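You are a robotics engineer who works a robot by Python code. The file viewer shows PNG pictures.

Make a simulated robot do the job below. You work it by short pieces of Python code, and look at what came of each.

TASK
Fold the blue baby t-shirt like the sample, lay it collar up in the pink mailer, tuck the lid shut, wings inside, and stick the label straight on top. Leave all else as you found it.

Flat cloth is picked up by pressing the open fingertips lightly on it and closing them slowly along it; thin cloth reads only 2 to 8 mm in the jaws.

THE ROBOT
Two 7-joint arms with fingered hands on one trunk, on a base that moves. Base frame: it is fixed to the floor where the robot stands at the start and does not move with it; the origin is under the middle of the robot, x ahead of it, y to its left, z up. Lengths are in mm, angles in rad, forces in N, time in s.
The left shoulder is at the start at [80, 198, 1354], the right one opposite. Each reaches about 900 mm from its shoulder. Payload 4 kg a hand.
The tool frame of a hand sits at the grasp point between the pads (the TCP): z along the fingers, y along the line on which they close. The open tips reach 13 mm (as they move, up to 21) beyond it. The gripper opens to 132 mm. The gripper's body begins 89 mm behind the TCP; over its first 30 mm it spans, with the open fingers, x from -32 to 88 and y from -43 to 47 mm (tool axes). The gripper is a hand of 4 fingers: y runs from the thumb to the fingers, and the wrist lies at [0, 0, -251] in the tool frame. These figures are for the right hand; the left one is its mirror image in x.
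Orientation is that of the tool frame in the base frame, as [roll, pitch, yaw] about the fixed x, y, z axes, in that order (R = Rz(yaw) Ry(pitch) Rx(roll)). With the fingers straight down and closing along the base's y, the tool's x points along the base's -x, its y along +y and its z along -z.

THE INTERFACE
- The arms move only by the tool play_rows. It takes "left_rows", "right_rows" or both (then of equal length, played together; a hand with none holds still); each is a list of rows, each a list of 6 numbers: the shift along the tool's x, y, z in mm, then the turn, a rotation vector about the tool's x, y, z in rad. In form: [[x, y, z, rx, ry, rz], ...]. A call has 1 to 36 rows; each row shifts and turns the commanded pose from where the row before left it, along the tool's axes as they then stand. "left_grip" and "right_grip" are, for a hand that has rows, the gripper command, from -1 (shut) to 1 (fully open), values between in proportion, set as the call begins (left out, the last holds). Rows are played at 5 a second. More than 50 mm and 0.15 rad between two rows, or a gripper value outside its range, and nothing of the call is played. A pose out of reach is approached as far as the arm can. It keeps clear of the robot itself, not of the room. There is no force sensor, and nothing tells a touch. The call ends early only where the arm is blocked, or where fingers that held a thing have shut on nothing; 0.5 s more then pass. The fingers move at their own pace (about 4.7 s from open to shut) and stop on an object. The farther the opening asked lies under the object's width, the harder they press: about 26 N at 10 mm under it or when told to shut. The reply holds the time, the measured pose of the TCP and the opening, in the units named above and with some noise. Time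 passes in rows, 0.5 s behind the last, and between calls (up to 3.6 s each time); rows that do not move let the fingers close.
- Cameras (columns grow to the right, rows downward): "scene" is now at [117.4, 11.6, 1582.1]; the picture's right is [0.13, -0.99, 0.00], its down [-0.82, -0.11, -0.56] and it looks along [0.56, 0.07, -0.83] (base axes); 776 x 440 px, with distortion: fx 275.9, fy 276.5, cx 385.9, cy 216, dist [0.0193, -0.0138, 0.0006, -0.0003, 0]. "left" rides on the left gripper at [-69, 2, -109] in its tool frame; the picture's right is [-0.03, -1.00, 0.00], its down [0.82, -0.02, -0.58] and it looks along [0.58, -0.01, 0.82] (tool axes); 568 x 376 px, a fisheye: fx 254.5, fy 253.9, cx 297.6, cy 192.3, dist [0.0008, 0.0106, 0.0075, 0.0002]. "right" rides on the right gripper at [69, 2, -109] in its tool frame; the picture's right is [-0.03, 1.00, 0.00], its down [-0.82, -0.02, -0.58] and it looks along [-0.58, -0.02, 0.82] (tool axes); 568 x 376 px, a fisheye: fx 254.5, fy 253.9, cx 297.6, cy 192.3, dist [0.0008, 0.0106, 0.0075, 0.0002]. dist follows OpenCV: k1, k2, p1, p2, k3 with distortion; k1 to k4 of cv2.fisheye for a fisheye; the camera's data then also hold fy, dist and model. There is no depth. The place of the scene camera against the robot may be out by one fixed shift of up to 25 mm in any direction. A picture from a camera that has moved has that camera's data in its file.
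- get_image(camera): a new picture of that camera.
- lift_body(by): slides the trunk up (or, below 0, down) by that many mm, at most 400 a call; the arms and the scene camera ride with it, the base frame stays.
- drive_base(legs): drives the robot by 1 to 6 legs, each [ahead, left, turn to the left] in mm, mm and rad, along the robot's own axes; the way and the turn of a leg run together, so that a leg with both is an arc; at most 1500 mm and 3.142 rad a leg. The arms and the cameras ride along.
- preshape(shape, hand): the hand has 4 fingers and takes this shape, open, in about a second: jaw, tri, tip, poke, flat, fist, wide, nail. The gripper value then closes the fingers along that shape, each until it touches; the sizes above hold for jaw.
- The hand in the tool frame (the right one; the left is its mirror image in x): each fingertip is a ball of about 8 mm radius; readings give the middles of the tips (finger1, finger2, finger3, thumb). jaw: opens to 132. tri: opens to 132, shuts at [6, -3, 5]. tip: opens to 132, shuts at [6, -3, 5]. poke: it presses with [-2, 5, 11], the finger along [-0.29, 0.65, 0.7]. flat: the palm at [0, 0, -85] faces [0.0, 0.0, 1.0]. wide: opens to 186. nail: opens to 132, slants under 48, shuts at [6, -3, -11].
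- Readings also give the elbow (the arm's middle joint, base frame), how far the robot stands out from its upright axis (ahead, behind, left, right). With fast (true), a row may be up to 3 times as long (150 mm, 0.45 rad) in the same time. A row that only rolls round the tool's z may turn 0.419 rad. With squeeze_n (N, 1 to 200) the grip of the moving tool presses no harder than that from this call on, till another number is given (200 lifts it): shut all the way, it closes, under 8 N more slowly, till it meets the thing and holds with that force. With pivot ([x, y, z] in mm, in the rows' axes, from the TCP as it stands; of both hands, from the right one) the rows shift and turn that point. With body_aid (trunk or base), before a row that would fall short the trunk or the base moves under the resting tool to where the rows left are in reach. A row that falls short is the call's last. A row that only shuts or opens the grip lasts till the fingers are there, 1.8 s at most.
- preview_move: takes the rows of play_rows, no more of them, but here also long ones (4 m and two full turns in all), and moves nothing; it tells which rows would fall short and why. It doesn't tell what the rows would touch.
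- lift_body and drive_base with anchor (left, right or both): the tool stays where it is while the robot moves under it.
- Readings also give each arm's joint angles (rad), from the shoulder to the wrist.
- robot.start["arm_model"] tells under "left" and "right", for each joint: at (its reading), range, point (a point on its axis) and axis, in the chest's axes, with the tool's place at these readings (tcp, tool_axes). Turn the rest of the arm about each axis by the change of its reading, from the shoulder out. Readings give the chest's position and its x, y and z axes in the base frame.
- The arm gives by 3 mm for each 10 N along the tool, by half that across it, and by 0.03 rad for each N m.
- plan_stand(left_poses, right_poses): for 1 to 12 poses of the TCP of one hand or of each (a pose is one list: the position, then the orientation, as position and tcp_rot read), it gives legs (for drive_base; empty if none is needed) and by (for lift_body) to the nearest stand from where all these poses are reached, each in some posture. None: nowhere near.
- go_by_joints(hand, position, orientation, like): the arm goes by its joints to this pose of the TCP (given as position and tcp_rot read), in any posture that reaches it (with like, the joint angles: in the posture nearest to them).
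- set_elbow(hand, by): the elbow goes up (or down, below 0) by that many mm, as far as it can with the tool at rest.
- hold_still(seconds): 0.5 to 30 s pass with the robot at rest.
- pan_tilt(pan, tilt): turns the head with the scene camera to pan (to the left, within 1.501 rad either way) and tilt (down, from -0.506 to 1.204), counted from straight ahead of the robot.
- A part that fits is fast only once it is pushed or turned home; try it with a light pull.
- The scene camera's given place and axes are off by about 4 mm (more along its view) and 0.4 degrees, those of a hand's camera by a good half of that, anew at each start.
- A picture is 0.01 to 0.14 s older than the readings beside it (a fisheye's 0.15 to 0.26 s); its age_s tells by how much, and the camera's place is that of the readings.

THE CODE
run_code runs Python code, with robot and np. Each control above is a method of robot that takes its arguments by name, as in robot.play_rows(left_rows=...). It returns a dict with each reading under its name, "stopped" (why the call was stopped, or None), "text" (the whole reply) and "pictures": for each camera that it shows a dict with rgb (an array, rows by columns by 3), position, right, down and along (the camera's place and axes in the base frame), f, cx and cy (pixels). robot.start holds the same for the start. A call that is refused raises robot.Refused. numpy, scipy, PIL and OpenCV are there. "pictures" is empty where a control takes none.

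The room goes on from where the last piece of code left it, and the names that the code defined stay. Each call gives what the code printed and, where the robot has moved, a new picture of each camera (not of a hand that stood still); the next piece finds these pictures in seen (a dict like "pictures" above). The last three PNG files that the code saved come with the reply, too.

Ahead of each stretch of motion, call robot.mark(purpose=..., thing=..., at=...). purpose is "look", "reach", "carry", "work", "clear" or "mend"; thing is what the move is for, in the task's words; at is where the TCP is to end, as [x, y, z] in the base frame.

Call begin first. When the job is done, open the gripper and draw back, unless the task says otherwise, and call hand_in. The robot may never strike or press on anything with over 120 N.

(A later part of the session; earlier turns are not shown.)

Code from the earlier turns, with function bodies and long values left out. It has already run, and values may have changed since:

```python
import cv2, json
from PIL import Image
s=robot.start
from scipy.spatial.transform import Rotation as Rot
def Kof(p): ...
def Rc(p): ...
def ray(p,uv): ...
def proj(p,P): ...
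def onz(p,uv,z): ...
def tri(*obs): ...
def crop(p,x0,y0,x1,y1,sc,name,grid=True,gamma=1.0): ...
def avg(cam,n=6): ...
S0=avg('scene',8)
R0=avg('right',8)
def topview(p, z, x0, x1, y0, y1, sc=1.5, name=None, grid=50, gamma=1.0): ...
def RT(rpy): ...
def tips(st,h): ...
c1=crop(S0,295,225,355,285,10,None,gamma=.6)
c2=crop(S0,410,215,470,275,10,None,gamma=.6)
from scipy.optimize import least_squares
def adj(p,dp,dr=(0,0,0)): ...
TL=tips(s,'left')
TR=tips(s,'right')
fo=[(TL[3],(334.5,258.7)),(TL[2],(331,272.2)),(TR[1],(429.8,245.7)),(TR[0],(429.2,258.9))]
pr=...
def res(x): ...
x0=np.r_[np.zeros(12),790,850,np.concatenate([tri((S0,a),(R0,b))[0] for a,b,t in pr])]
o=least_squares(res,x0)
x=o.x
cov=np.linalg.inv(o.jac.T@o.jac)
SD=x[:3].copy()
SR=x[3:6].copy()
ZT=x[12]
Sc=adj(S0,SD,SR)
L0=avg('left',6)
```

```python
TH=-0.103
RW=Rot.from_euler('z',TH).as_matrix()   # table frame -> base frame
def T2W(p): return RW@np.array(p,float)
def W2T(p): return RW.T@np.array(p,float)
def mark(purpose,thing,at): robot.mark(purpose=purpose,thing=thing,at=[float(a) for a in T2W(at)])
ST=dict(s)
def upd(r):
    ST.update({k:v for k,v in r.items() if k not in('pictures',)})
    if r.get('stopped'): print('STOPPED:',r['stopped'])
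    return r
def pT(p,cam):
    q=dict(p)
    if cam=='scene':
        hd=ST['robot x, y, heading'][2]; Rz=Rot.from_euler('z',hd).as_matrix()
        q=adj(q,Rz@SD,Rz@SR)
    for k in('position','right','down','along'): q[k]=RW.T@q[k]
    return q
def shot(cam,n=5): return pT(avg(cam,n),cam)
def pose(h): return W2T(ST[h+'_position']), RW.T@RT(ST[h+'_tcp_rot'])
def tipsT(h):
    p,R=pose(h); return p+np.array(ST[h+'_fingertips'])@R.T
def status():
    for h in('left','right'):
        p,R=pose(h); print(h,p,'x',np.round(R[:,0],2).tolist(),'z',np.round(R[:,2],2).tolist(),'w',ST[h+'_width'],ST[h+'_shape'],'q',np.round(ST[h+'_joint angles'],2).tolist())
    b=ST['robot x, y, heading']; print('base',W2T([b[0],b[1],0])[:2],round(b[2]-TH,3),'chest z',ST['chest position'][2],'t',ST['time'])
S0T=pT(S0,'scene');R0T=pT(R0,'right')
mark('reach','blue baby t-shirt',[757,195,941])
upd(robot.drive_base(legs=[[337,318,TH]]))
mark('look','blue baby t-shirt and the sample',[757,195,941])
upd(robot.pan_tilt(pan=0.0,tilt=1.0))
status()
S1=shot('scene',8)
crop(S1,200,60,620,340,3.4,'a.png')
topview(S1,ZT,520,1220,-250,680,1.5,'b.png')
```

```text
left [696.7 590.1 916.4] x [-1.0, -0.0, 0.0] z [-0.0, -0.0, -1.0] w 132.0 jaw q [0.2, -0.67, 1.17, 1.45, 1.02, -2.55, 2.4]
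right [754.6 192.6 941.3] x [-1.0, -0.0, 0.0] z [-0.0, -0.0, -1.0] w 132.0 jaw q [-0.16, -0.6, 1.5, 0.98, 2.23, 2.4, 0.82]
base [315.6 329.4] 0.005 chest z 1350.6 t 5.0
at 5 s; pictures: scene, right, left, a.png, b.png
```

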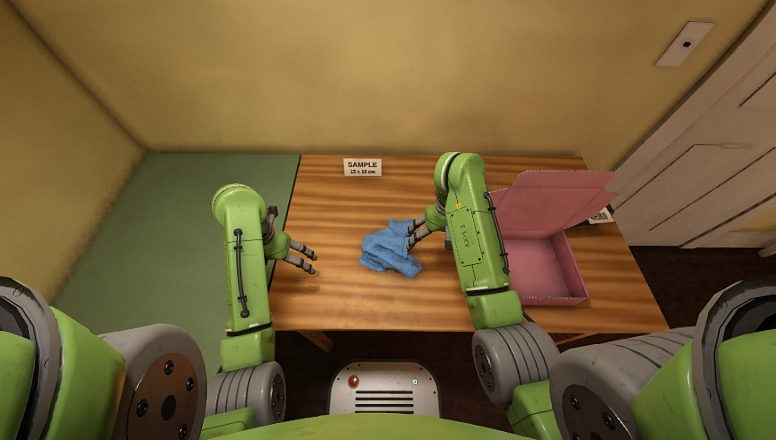

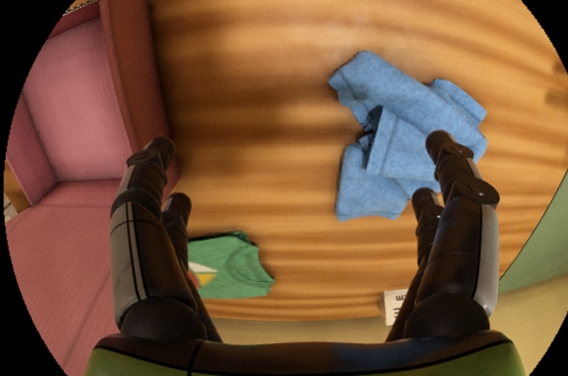

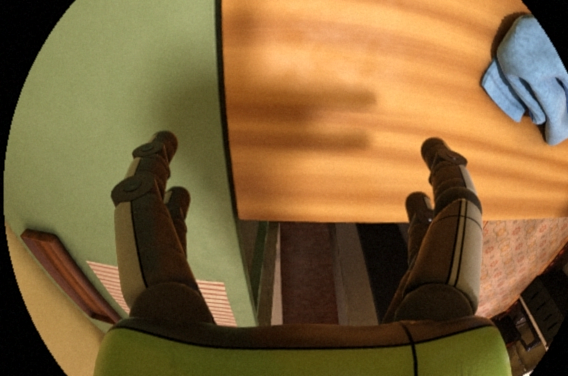

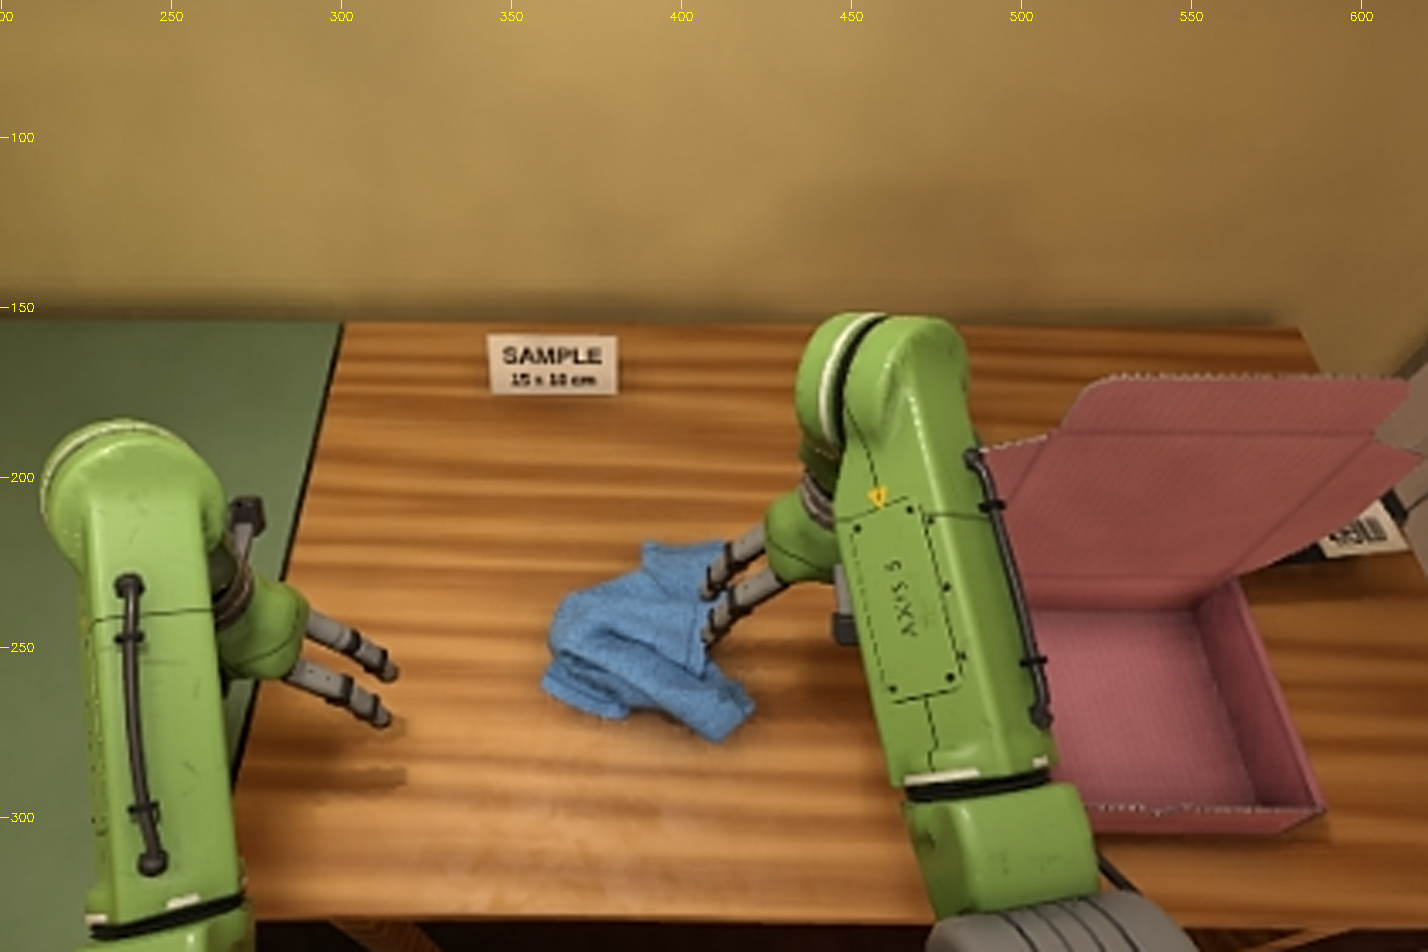

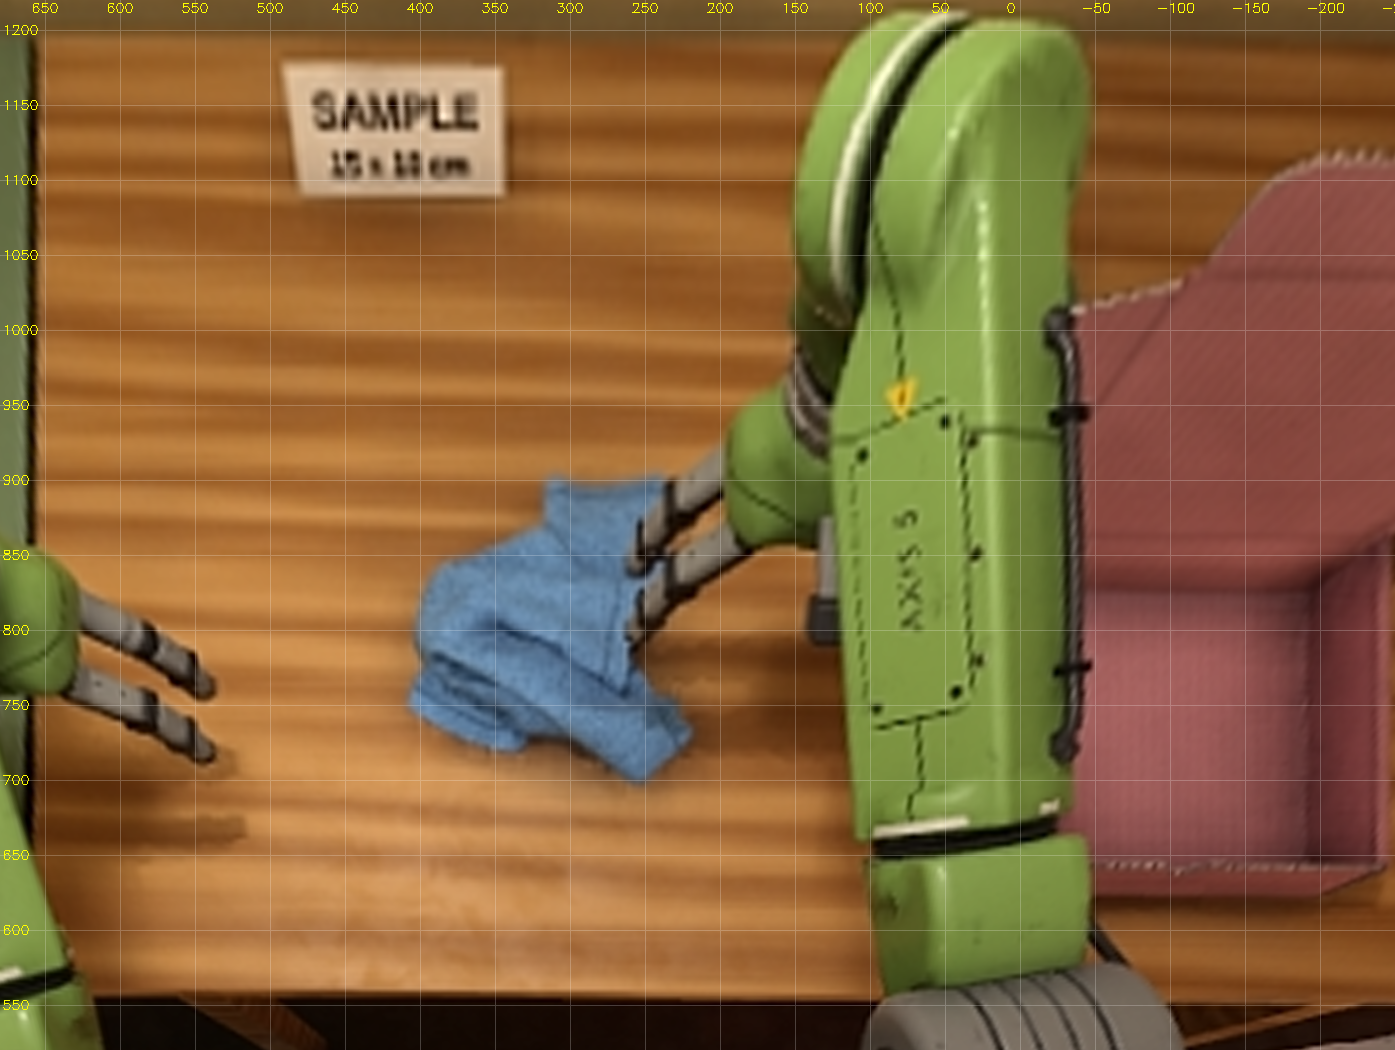

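```python
R1=shot('right',10);L1=shot('left',10);S1=shot('scene',16)
topview(R1,ZT+8,670,930,190,430,4.5,'a.png',grid=20)
topview(R1,ZT+8,880,1130,-80,180,4,'b.png',grid=20)
c1=crop(S1,338,152,388,182,14,None,grid=False)
c2=crop(R1,180,220,290,310,6,None,grid=False)[::-1,::-1]
c3=crop(L1,470,0,568,160,6,None,grid=False)
o=np.zeros((960,1300,3),np.uint8);o[:420,:700]=c1;o[420:,:660]=c2;o[:,710:710+588]=c3
Image.fromarray(o).save('c.png')
```

```text
at 5 s; pictures: a.png, b.png, c.png
```

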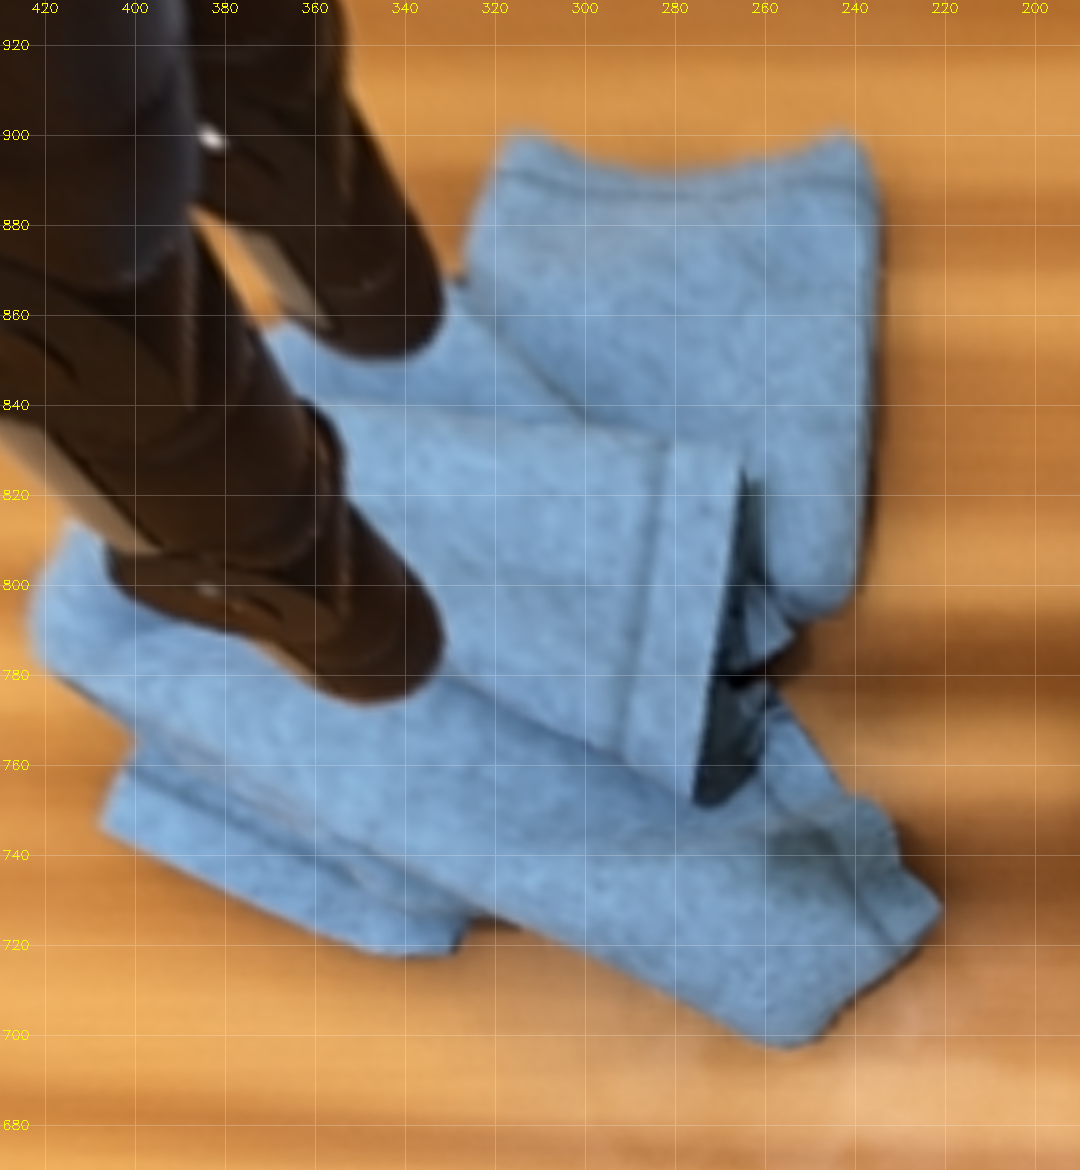

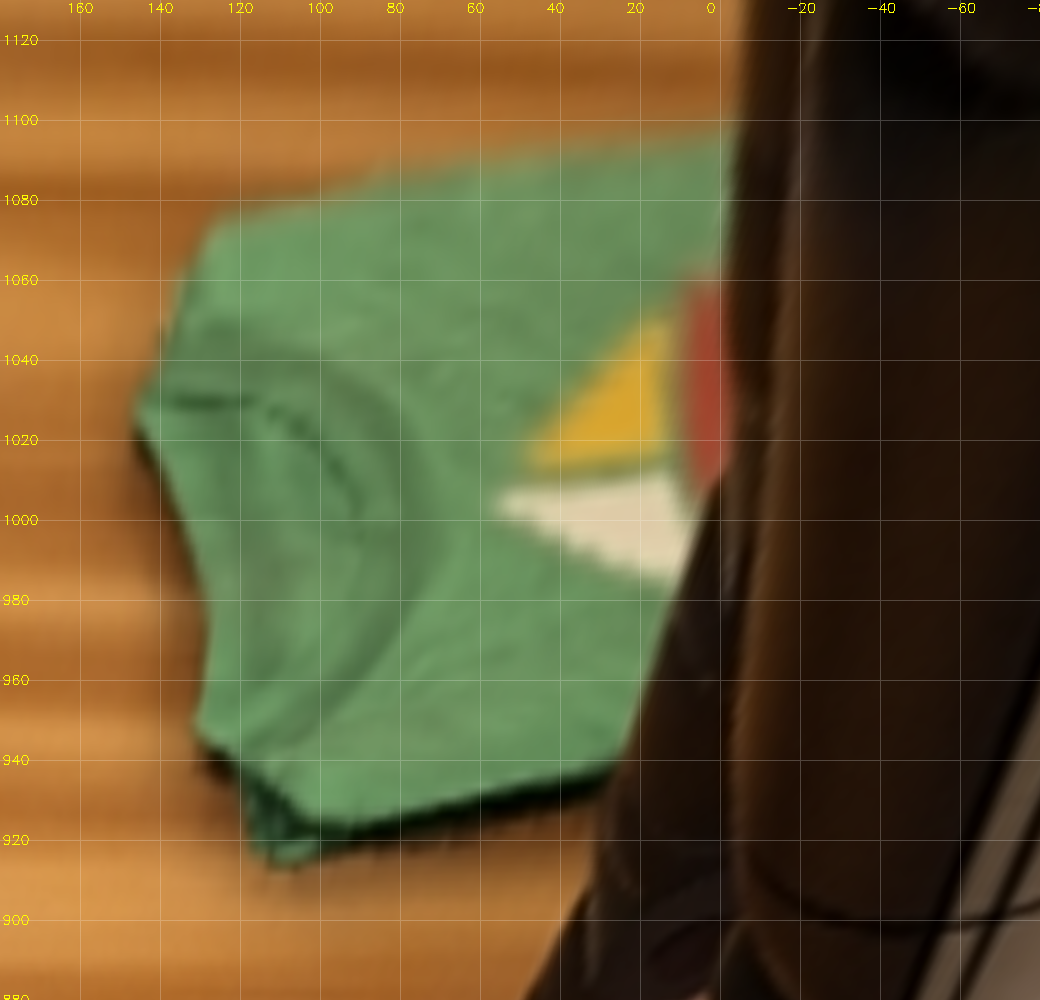

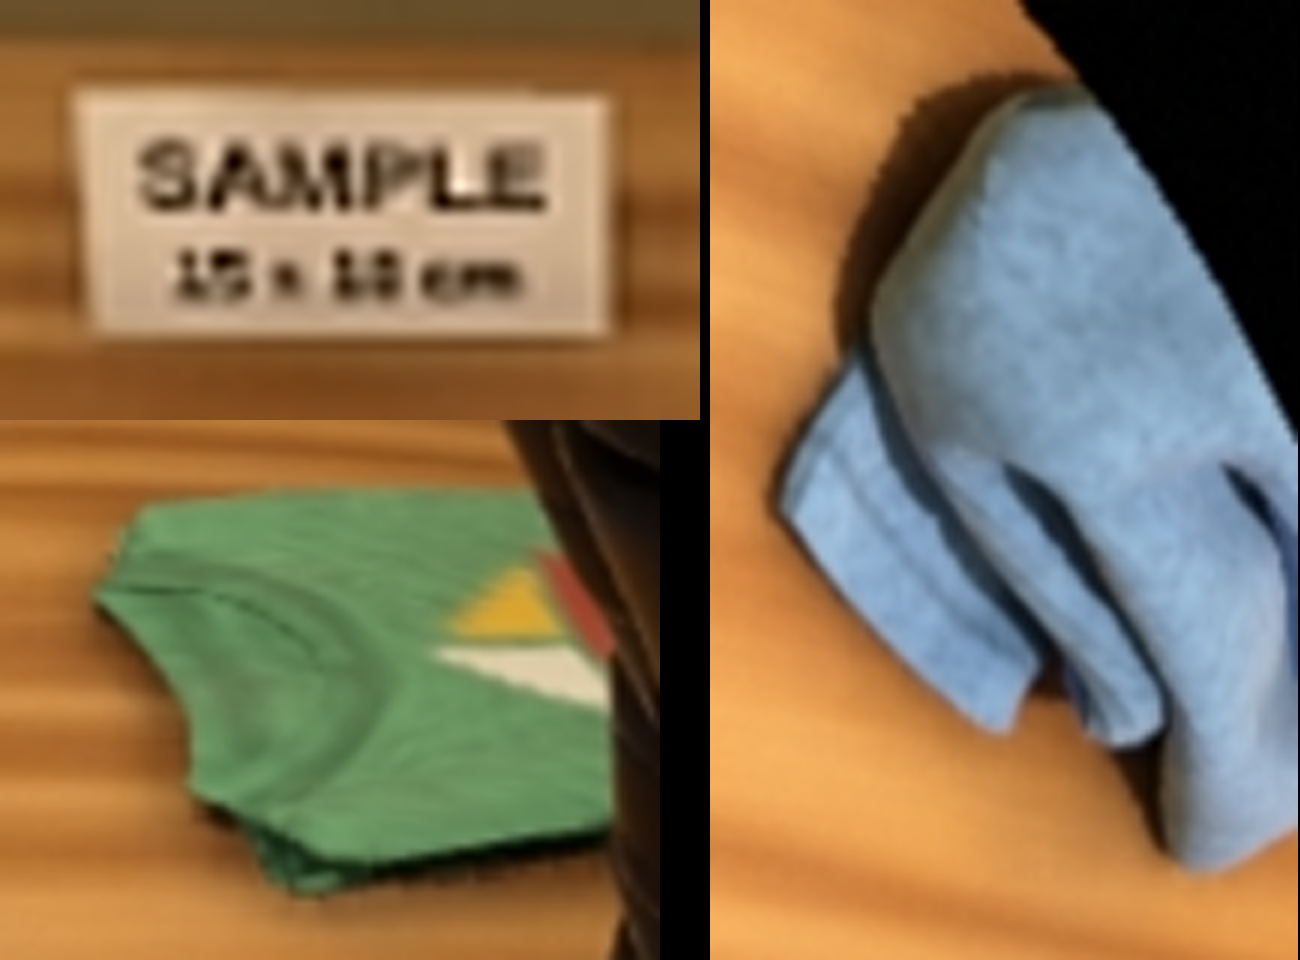

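```python
for P,uvl in(((746,408),(481.5,84)),((718,330),(518,122))):
    uvr=proj(R1,[*P,ZT+8])[0]; print(uvr,tri((R1,uvr),(L1,uvl)), proj(S1,[*P,ZT+8]))
crop(R1,320,40,500,230,6,'a.png')
crop(S1,350,210,430,285,12,'b.png')
# plane sweep on wood grain between left and right hand cameras / scene
def patch(p,z,x0,x1,y0,y1):
    g=topview(p,z,x0,x1,y0,y1,1.0,grid=0).astype(np.float32).mean(2); g=np.log(g+5)
    return cv2.GaussianBlur(g,(0,0),2)-cv2.GaussianBlur(g,(0,0),10)
for z in range(790,820,3):
    out=[]
    for a,b,reg in((R1,L1,(570,690,330,470)),(R1,S1,(570,690,200,400)),(L1,S1,(570,700,380,500)),(R1,S1,(910,1080,180,330))):
        A=patch(a,z,*reg)[12:-12,12:-12];B=patch(b,z,*reg)[12:-12,12:-12]; out.append(round(float(np.corrcoef(A.ravel(),B.ravel())[0,1]),3))
    print(z,out)
```

```text
[486.6 111.3] (array([746.4, 410.7, 808.6]), [0.27055181293333036, 0.2911994714804306]) [[358.3 261.5]]
[434.8  78.3] (array([716.7, 334.4, 804.6]), [2.119491638195601, 1.860256083504736]) [[384.4 270.4]]
790 [0.029, 0.079, 0.082, 0.565]
793 [0.066, 0.094, 0.121, 0.706]
796 [0.085, 0.103, 0.146, 0.827]
799 [0.089, 0.1, 0.138, 0.922]
802 [0.093, 0.09, 0.095, 0.975]
805 [0.11, 0.069, 0.026, 0.974]
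808 [0.126, 0.041, -0.05, 0.915]
811 [0.124, 0.008, -0.112, 0.806]
814 [0.1, -0.029, -0.139, 0.659]
817 [0.055, -0.066, -0.131, 0.468]
at 5 s; pictures: a.png, b.png
```

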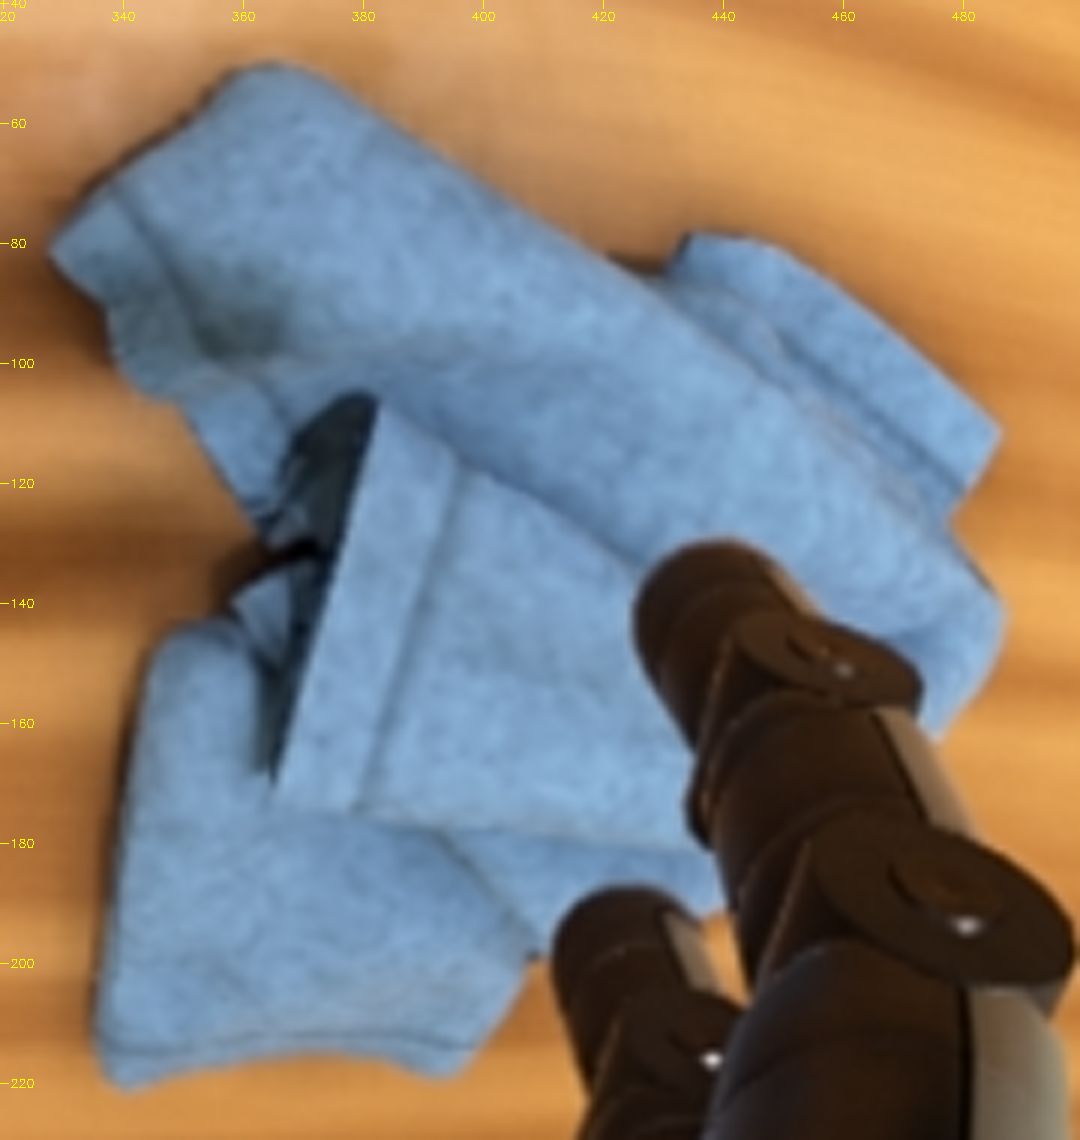

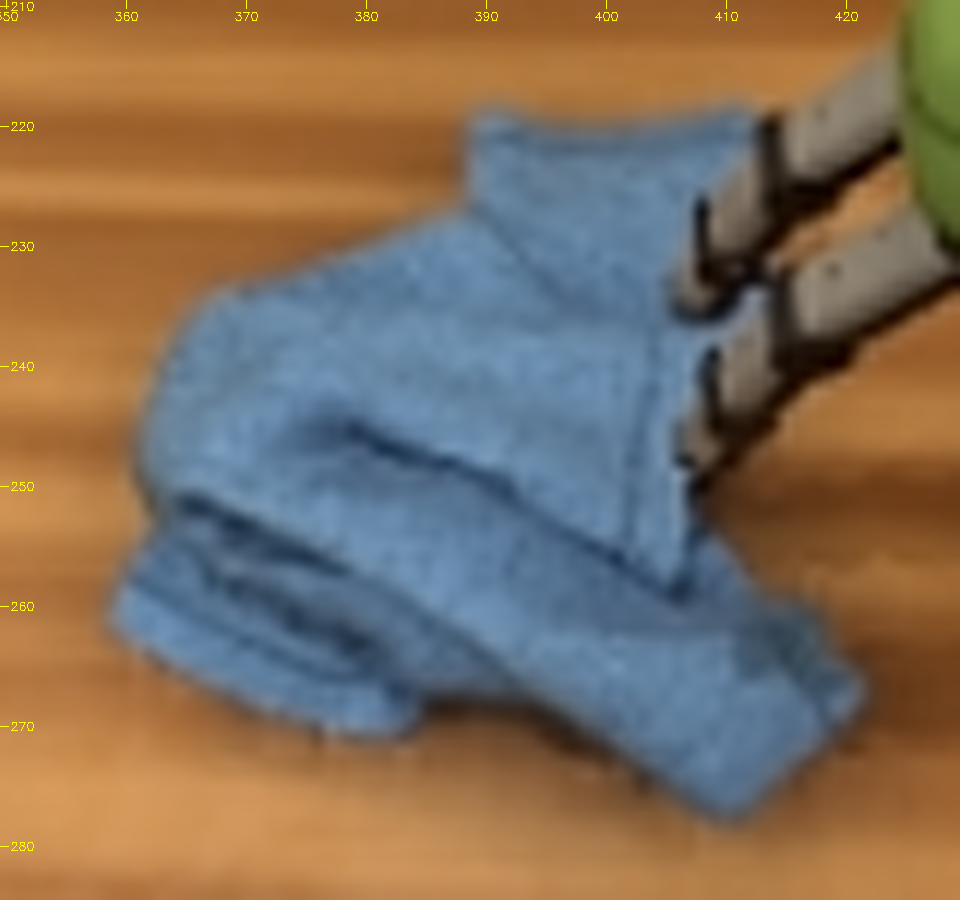

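```python
from scipy.spatial.transform import Slerp
from scipy.interpolate import PchipInterpolator
ZT=803.5
CMD={}
def sync(*hs):
    for h in hs or('left','right'): CMD[h]=pose(h)
sync()
R_DOWN=np.diag([-1.,1,-1])
def ori(yaw=0,tilt=0,tdir=0):
    # fingers down, closing along v at yaw 0; turned by yaw (deg) about vertical; then fingers leaned by tilt (deg) so that they point toward heading tdir
    R=Rot.from_euler('z',yaw,degrees=True).as_matrix()@R_DOWN
    t=np.radians(tdir); ax=np.array([np.sin(t),-np.cos(t),0])
    return Rot.from_rotvec(ax*np.radians(tilt)).as_matrix()@R
def rows_of(start,poses):
    p,R=start; out=[]
    for q,Q in poses:
        out.append([*(R.T@(np.array(q)-p)),*Rot.from_matrix(R.T@Q).as_rotvec()]); p,R=np.array(q,float),Q
    return [[float(a) for a in r] for r in out]
def fill(h,wps):
    P=[CMD[h][0]];Rs=[CMD[h][1]]
    for w in wps:
        if isinstance(w,tuple) and len(w)==2: P.append(np.array(w[0],float));Rs.append(w[1])
        else: P.append(np.array(w,float));Rs.append(Rs[-1])
    return np.array(P),Rot.from_matrix(np.array(Rs))
def plan(left=None,right=None,step=40,rstep=.13,ease=True,lin=False):
    W={h:fill(h,w) for h,w in(('left',left),('right',right)) if w is not None}
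    def seg(P,Q): return np.maximum(np.maximum(np.linalg.norm(np.diff(P,axis=0),axis=1)/step,(Q[:-1].inv()*Q[1:]).magnitude()/rstep),1e-3)
    D={h:seg(*W[h]) for h in W}
    if len(W)==2 and len(D['left'])==len(D['right']):
        d=np.maximum(D['left'],D['right']); D={h:d for h in W}
    n=max(1,int(np.ceil(max(d.sum() for d in D.values())+(1 if ease else 0)-1e-6)))
    while True:
        w=np.ones(n)
        if ease and n>=3: w[0]=w[-1]=.5
        t=np.cumsum(w)/w.sum(); out={}; ok=True
        for h,(P,Q) in W.items():
            k=np.r_[0,np.cumsum(D[h])]; k/=k[-1]; tt=np.clip(t,0,1)
            pp=np.stack([np.interp(tt,k,P[:,i]) for i in range(3)],1) if lin or len(P)==2 else PchipInterpolator(k,P)(tt)
            out[h]=list(zip(pp,Slerp(k,Q)(tt).as_matrix()))
            r=np.array(rows_of(CMD[h],out[h]))
            if np.linalg.norm(r[:,:3],axis=1).max()>49.5 or np.linalg.norm(r[:,3:],axis=1).max()>.148: ok=False
        if ok: return out
        n+=1
def play(out,lg=None,rg=None,pre=0,post=0,**kw):
    out={h:[CMD[h]]*pre+list(v)+[v[-1]]*post for h,v in out.items()}
    n=len(next(iter(out.values()))); i=0
    while i<n:
        a=dict(kw)
        for h,v in out.items():
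            a[h+'_rows']=rows_of(CMD[h],v[i:i+36])
            g=lg if h=='left' else rg
            if g is not None and i==0: a[h+'_grip']=float(g)
        r=upd(robot.play_rows(**a))
        if r['stopped']:
            print(r['text'][:600]); sync(*out.keys()); return r
        for h,v in out.items(): CMD[h]=(np.array(v[i:i+36][-1][0],float),v[i:i+36][-1][1])
        i+=36
    for h in out:
        p,R=pose(h); print(h,p,'err',p-CMD[h][0],'rot err %.3f'%Rot.from_matrix(R.T@CMD[h][1]).magnitude(),'w',ST[h+'_width'])
    return r
def go(left=None,right=None,lg=None,rg=None,step=40,rstep=.13,ease=True,lin=False,pre=0,post=0,**kw):
    return play(plan(left,right,step,rstep,ease,lin),lg,rg,pre,post,**kw)
def prev(left=None,right=None):
    a={}
    for h,w in(('left',left),('right',right)):
        if w is not None:
            P,Q=fill(h,w); a[h+'_rows']=rows_of(CMD[h],list(zip(P[1:],Q.as_matrix()[1:])))
    t=robot.preview_move(**a)['text']; print(t[:700]); return t
def G(w): return w/66.-1
prev(right=[((790,310,925),ori(0))],left=[((800,545,905),ori(0))])
mark('reach','blue baby t-shirt',[790,310,925])
go(right=[((790,310,925),ori(0))],left=[((800,545,905),ori(0))])
R2=shot('right',10);L2=shot('left',10)
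crop(R2,140,0,460,230,4.5,'a.png')
crop(L2,400,0,568,330,4,'b.png')
```

```text
every row is in reach
left fingertips at the last pose, as now bent (base frame): [[877.0, 531.0, 900.0], [841.0, 535.0, 900.0], [826.0, 388.0, 900.0], [862.0, 384.0, 900.0]]
right fingertips at the last pose, as now bent (base frame): [[807.0, 302.0, 920.0], [843.0, 299.0, 920.0], [827.0, 152.0, 920.0], [792.0, 155.0, 920.0]]
left [799.9 544.9 905.2] err [-0.1 -0.1  0.2] rot err 0.003 w 132.0
right [789.9 310.  924.7] err [-0.1 -0.  -0.3] rot err 0.003 w 132.0
at 7 s; pictures: scene, right, left, a.png, b.png
```

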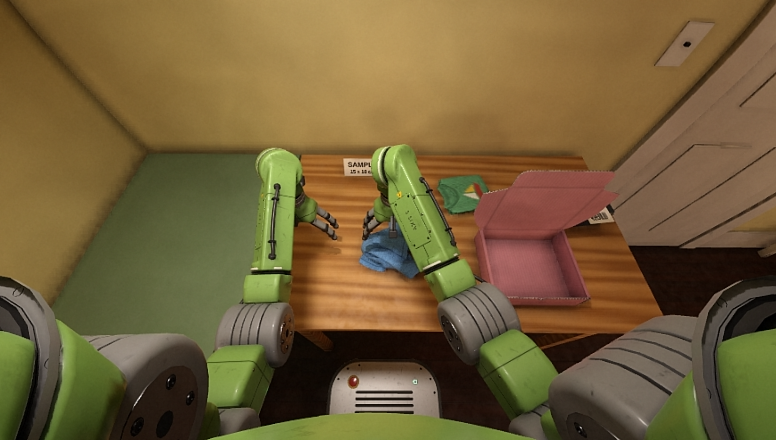

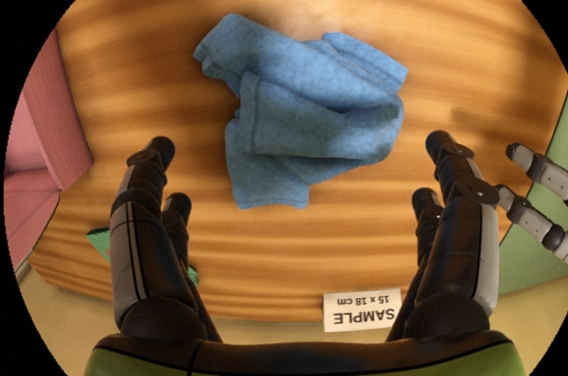

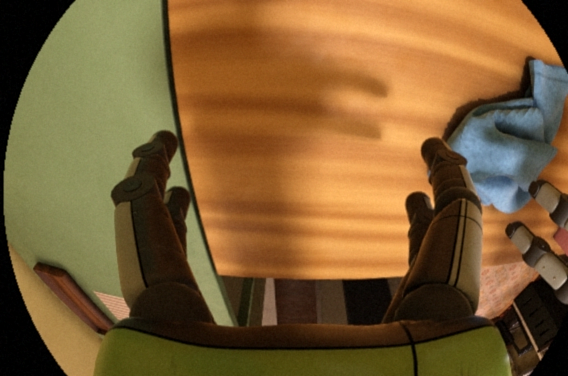

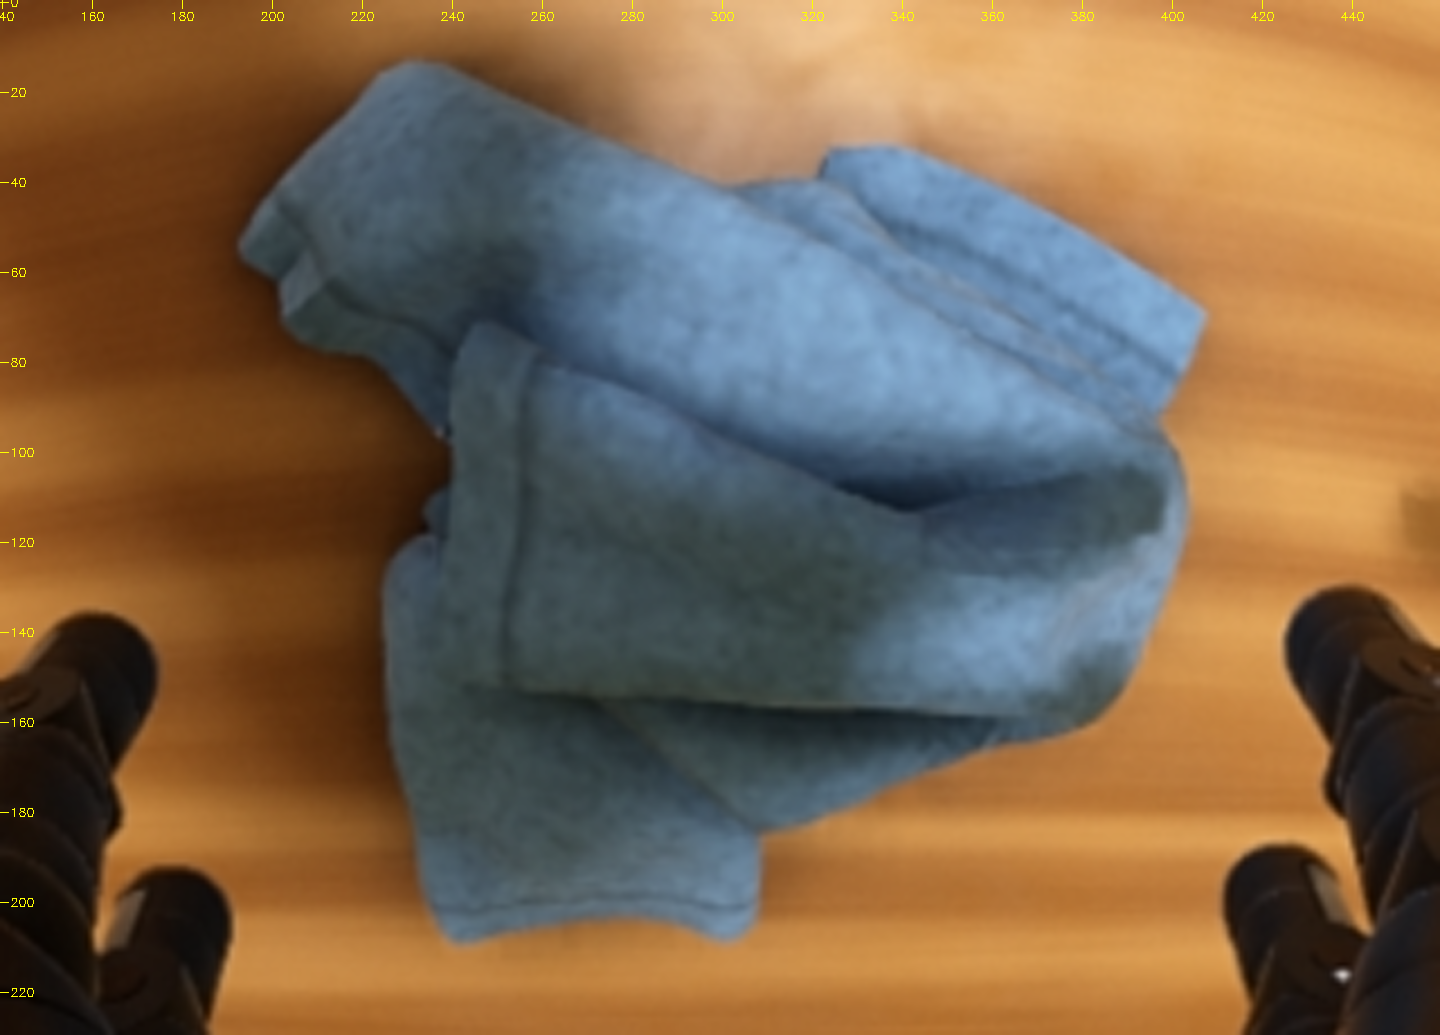

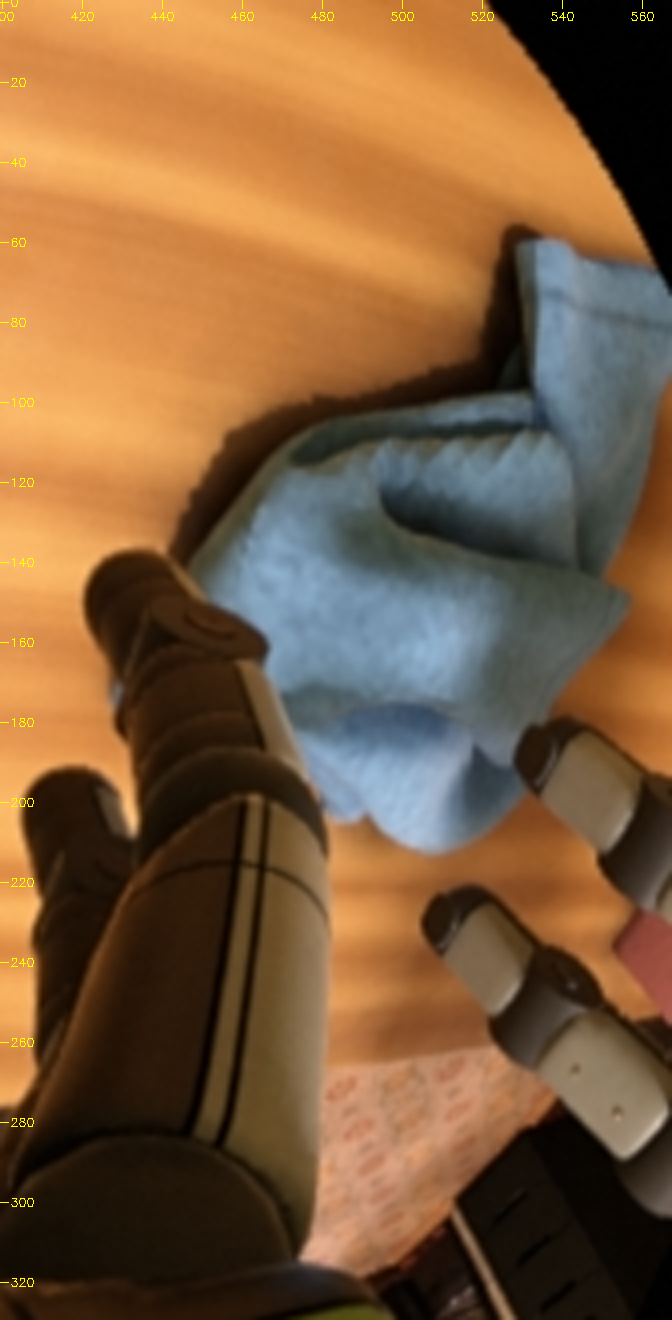

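```python
for n,a,b in(('1R',(341,221),(242,209)),('1L',(394,219),(303,208.5)),('4c',(486.5,111.5),(407.5,70)),('4r',(434,78.5),(324,32.5)),('2n',(382,106),(246,71)),('2f',(378,174.5),(252.5,152)),('3c',(327.5,81.5),(192.5,53.5)),('1mid',(372,211.5),(275,199.5))):
    print(n,tri((R1,a),(R2,b)))
def sweep(pa,pb,reg,zs,sc=2,win=9):
    best=None;C=[]
    for z in zs:
        I=[]
        for p in(pa,pb):
            g=np.log(topview(p,z,*reg,sc,grid=0).astype(np.float32).sum(2)+10)
            I.append(cv2.GaussianBlur(g,(0,0),.6*sc)-cv2.GaussianBlur(g,(0,0),2.5*sc))
        f=lambda a:cv2.GaussianBlur(a,(0,0),win*sc/2)
        C.append(f(I[0]*I[1])/np.sqrt(f(I[0]**2)*f(I[1]**2)+1e-12))
    C=np.array(C); return np.array(zs)[C.argmax(0)],C.max(0)
reg=(680,920,200,430)
Z,Cc=sweep(R1,R2,reg,list(np.arange(800,870,1.5)))
print('     '+' '.join('%4d'%v for v in range(420,210,-10)))
for u in range(910,690,-10):
    print(u,' '+' '.join(('%4d'%(Z[(920-u)*2,(430-v)*2]-ZT) if Cc[(920-u)*2,(430-v)*2]>.55 else '   .') for v in range(420,210,-10)))
topview(R2,ZT+8,670,930,190,430,4.5,'a.png',grid=20,gamma=.7)
```

```text
1R (array([899.1, 243. , 812.3]), [0.06972651953334483, 0.08060039568179088])
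1L (array([896.2, 312.5, 816.1]), [0.16635300477949128, 0.1724826017968812])
4c (array([746.6, 408.9, 810.5]), [0.033890430216973064, 0.05015709075546138])
4r (array([718.5, 333.3, 804.5]), [0.718201402133203, 0.8856743236661959])
2n (array([746.7, 269.7, 828.9]), [0.06692529127585911, 0.09711432535233565])
2f (array([813.8, 270.5, 840.8]), [0.2283774866913775, 0.24501960051750252])
3c (array([727.4, 220.4, 814.7]), [0.6535986699582289, 0.7124288599534726])
1mid (array([886.7, 282. , 811. ]), [0.3271379509790649, 0.35361058543110113])
      420  410  400  390  380  370  360  350  340  330  320  310  300  290  280  270  260  250  240  230  220
910     .    .    .    .    .    .    .    .    .    8   10   10   62   61   61   10   10   10   11    7    7
900     .    .    .    .    .    .    .    .    .    .   16   16   13   16   19    7   65    .   47   16    1
890    43    .    .    .    .    .    .    .    .    .   16   17   14   11   14   10   10   11   10    8    5
880    43    .    .    .    .    .    .    .    .    .   19   19   19   16   16    .   14   14   10    8    8
870    43    4    .    .    .    .    .    .    .    .    .   22   22   22   20    .    .   13    8    8    5
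860     .    .   13    .   65    .    .    .    .    .    .    .   28    .   25   23   20   14   10    8    8
850     .    .    .   25    .    .    .    .    .    .    .    .   31   29   28   23   20    .   11   11   11
840     .    .    .    .    .    .    .    .    .    .    .    .    .   31   26   22   20   16   13   13    .
830     .    .    .    .    .    .    .    .    .    .    .    .   38    .   26   22   22    .   11   11    .
820     .    .    .    .    .    .    .    .    .    .    .   37   40   40   40    7    5    .   10   11    .
810     .    .    .    .    .    .    .    .    .    .    .   46   49   41   41   40    .    .   10   10   10
800     .    .    .    .    .    .    .    .    .    .    .    .   47   44   41   41    .    .   10   10    5
790    25   32   32    .    .    .    .    .    .    .    .    .   44   43   38    .   52   52   52    .    1
780     .    .    .    .    .    .    .    .    .    .    .    .    .   41   37    .    .   16    .    .    1
770    46   47    .    .    .    .    .    .    .    .    .    .   35    .   38   32    .    .    .    0   -3
760     5    5    5    .    .   44   49    .    .    .    .   35   34   25   38   34    .    5    .    .   14
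750     7    7    5    1    1    .    .    .   49    .    .   40   34   32    .   32    .    .    .    .    .
740     5   -3   -2    2    2    1    2    .    .   29   46   41    .    .    .    .    .    .    .   16   14
730     1    1    1   -3   -3    2    4    .   26   31   35   41    .   37    .    .   29    .    .   14   13
720     1    2    .   -3   -3    1    5    7    .    .    .    .    .    .    .   31   29    .   13   13   13
710     5    5    5   -2   -2    .    2    .    .    .    .    .   -2   14    .    .    .   11   13   13   13
700     4    .    .    .    .    .    .    .    .    .    .    .    .    .    .    .    .   11   11   13    .
at 7 s; pictures: a.png
```

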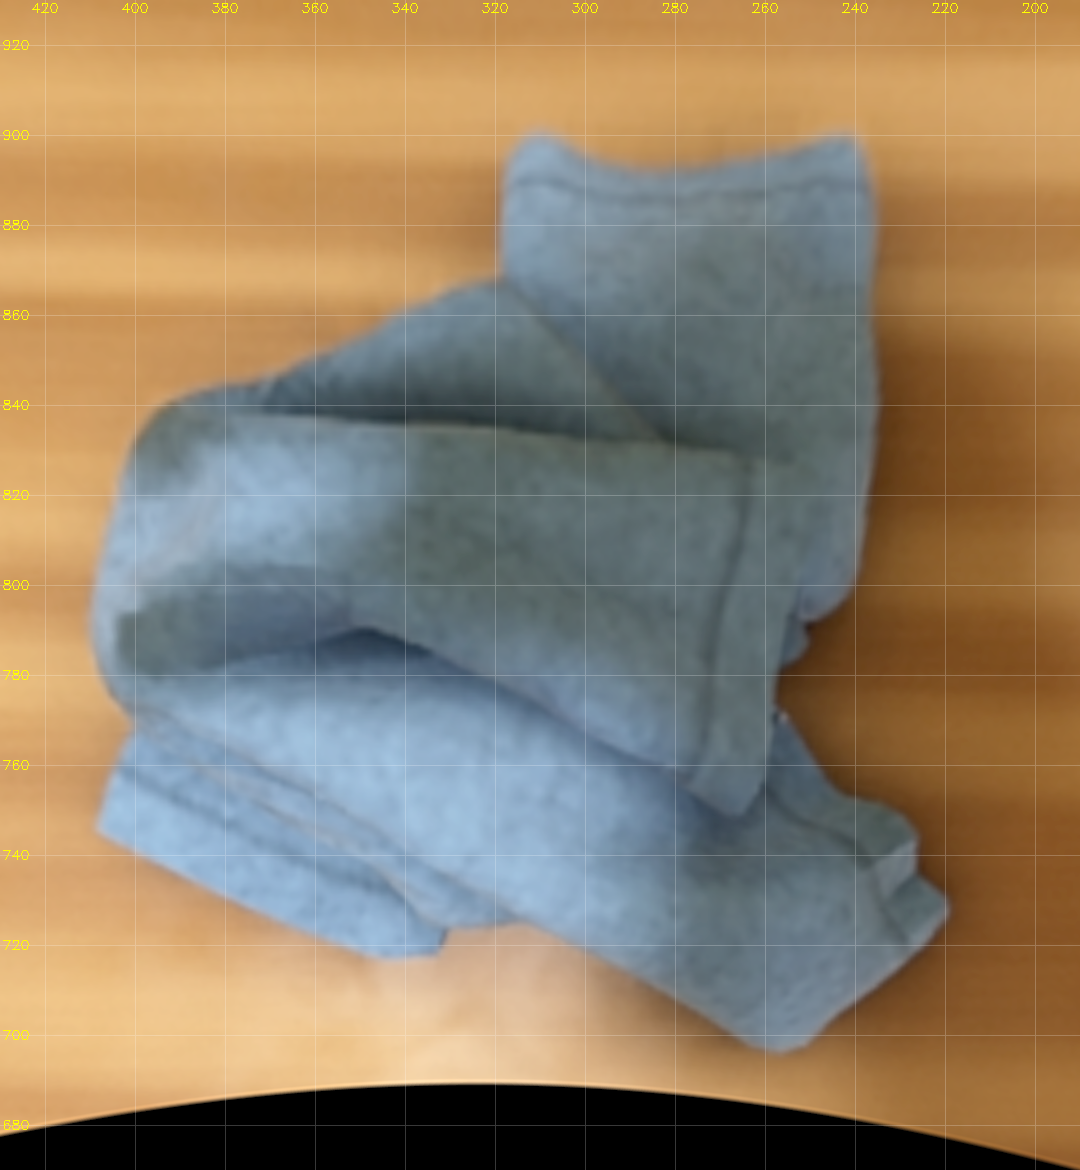

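```python
def tipz(w): # z of tip centre in tool frame for opening w
    y=w/2+8; return 13-72+np.sqrt(72**2-(y-41)**2)
n4=np.array([.917,-.399,0]); e4=np.array([-.399,-.917,0])
edge4=np.array([732.5,376.5,0])
pL=edge4-n4*(18+8); pL[2]=ZT+60
pR=np.array([866,267,ZT+60])
prev(left=[(pL,ori(-23.5))],right=[(pR,ori(0))])
mark('reach','sleeves of the blue baby t-shirt',pR)
go(left=[((760,480,905),ori(-10)),((715,410,890),ori(-20)),(pL,ori(-23.5))],right=[((825,285,915),ori(0)),((858,270,890),ori(0)),(pR,ori(0))],lg=G(38),rg=G(38),step=14,post=1)
for h in('left','right'): print(ST[h+'_fingertips'],tipz(ST[h+'_width']))
status()
R3=shot('right',6);L3=shot('left',6)
def show_tips(p,h,zs=None,sc=2.4,name='a.png',box=(0,0,568,376),gamma=.7):
    c=crop(p,*box,sc,None,gamma=gamma)
    for t in tipsT(h):
        for z,col in((t[2],(255,0,0)),(ZT+4,(0,255,0))):
            u=(proj(p,[t[0],t[1],z])[0]-box[:2]+.5)*sc; cv2.circle(c,(int(u[0]),int(u[1])),5,col,2)
    Image.fromarray(c).save(name)
show_tips(R3,'right');show_tips(L3,'left',name='b.png')
```

```text
every row is in reach
left fingertips at the last pose, as now bent (base frame): [[796.0, 368.0, 859.0], [765.0, 385.0, 859.0], [692.0, 256.0, 859.0], [723.0, 239.0, 859.0]]
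right fingertips at the last pose, as now bent (base frame): [[878.0, 252.0, 859.0], [914.0, 248.0, 859.0], [899.0, 101.0, 859.0], [863.0, 105.0, 859.0]]
left [708.7 386.7 863.6] err [ 0.  -0.2  0.1] rot err 0.006 w 38.3
right [865.4 267.1 864.2] err [-0.6  0.1  0.7] rot err 0.003 w 38.1
[[-17.4, 27.3, 5.0], [17.3, 27.4, 5.0], [18.0, -27.0, 5.3], [-18.4, -27.1, 5.2]] 11.655343039291793
[[18.0, 27.0, 5.0], [-18.2, 27.8, 5.4], [-17.6, -26.7, 5.5], [18.6, -27.2, 5.8]] 11.635667335985431
left [708.7 386.7 863.6] x [-0.92, 0.4, 0.0] z [-0.0, 0.0, -1.0] w 38.3 jaw q [-0.44, -0.5, 1.03, 1.29, 0.84, -2.3, 2.44]
right [865.4 267.1 864.2] x [-1.0, -0.0, 0.0] z [-0.0, -0.0, -1.0] w 38.1 jaw q [-0.28, 0.09, 0.92, 0.65, 2.45, 2.05, 1.16]
base [315.7 329.4] 0.005 chest z 1348.0 t 10.8
at 11 s; pictures: scene, right, left, a.png, b.png
```

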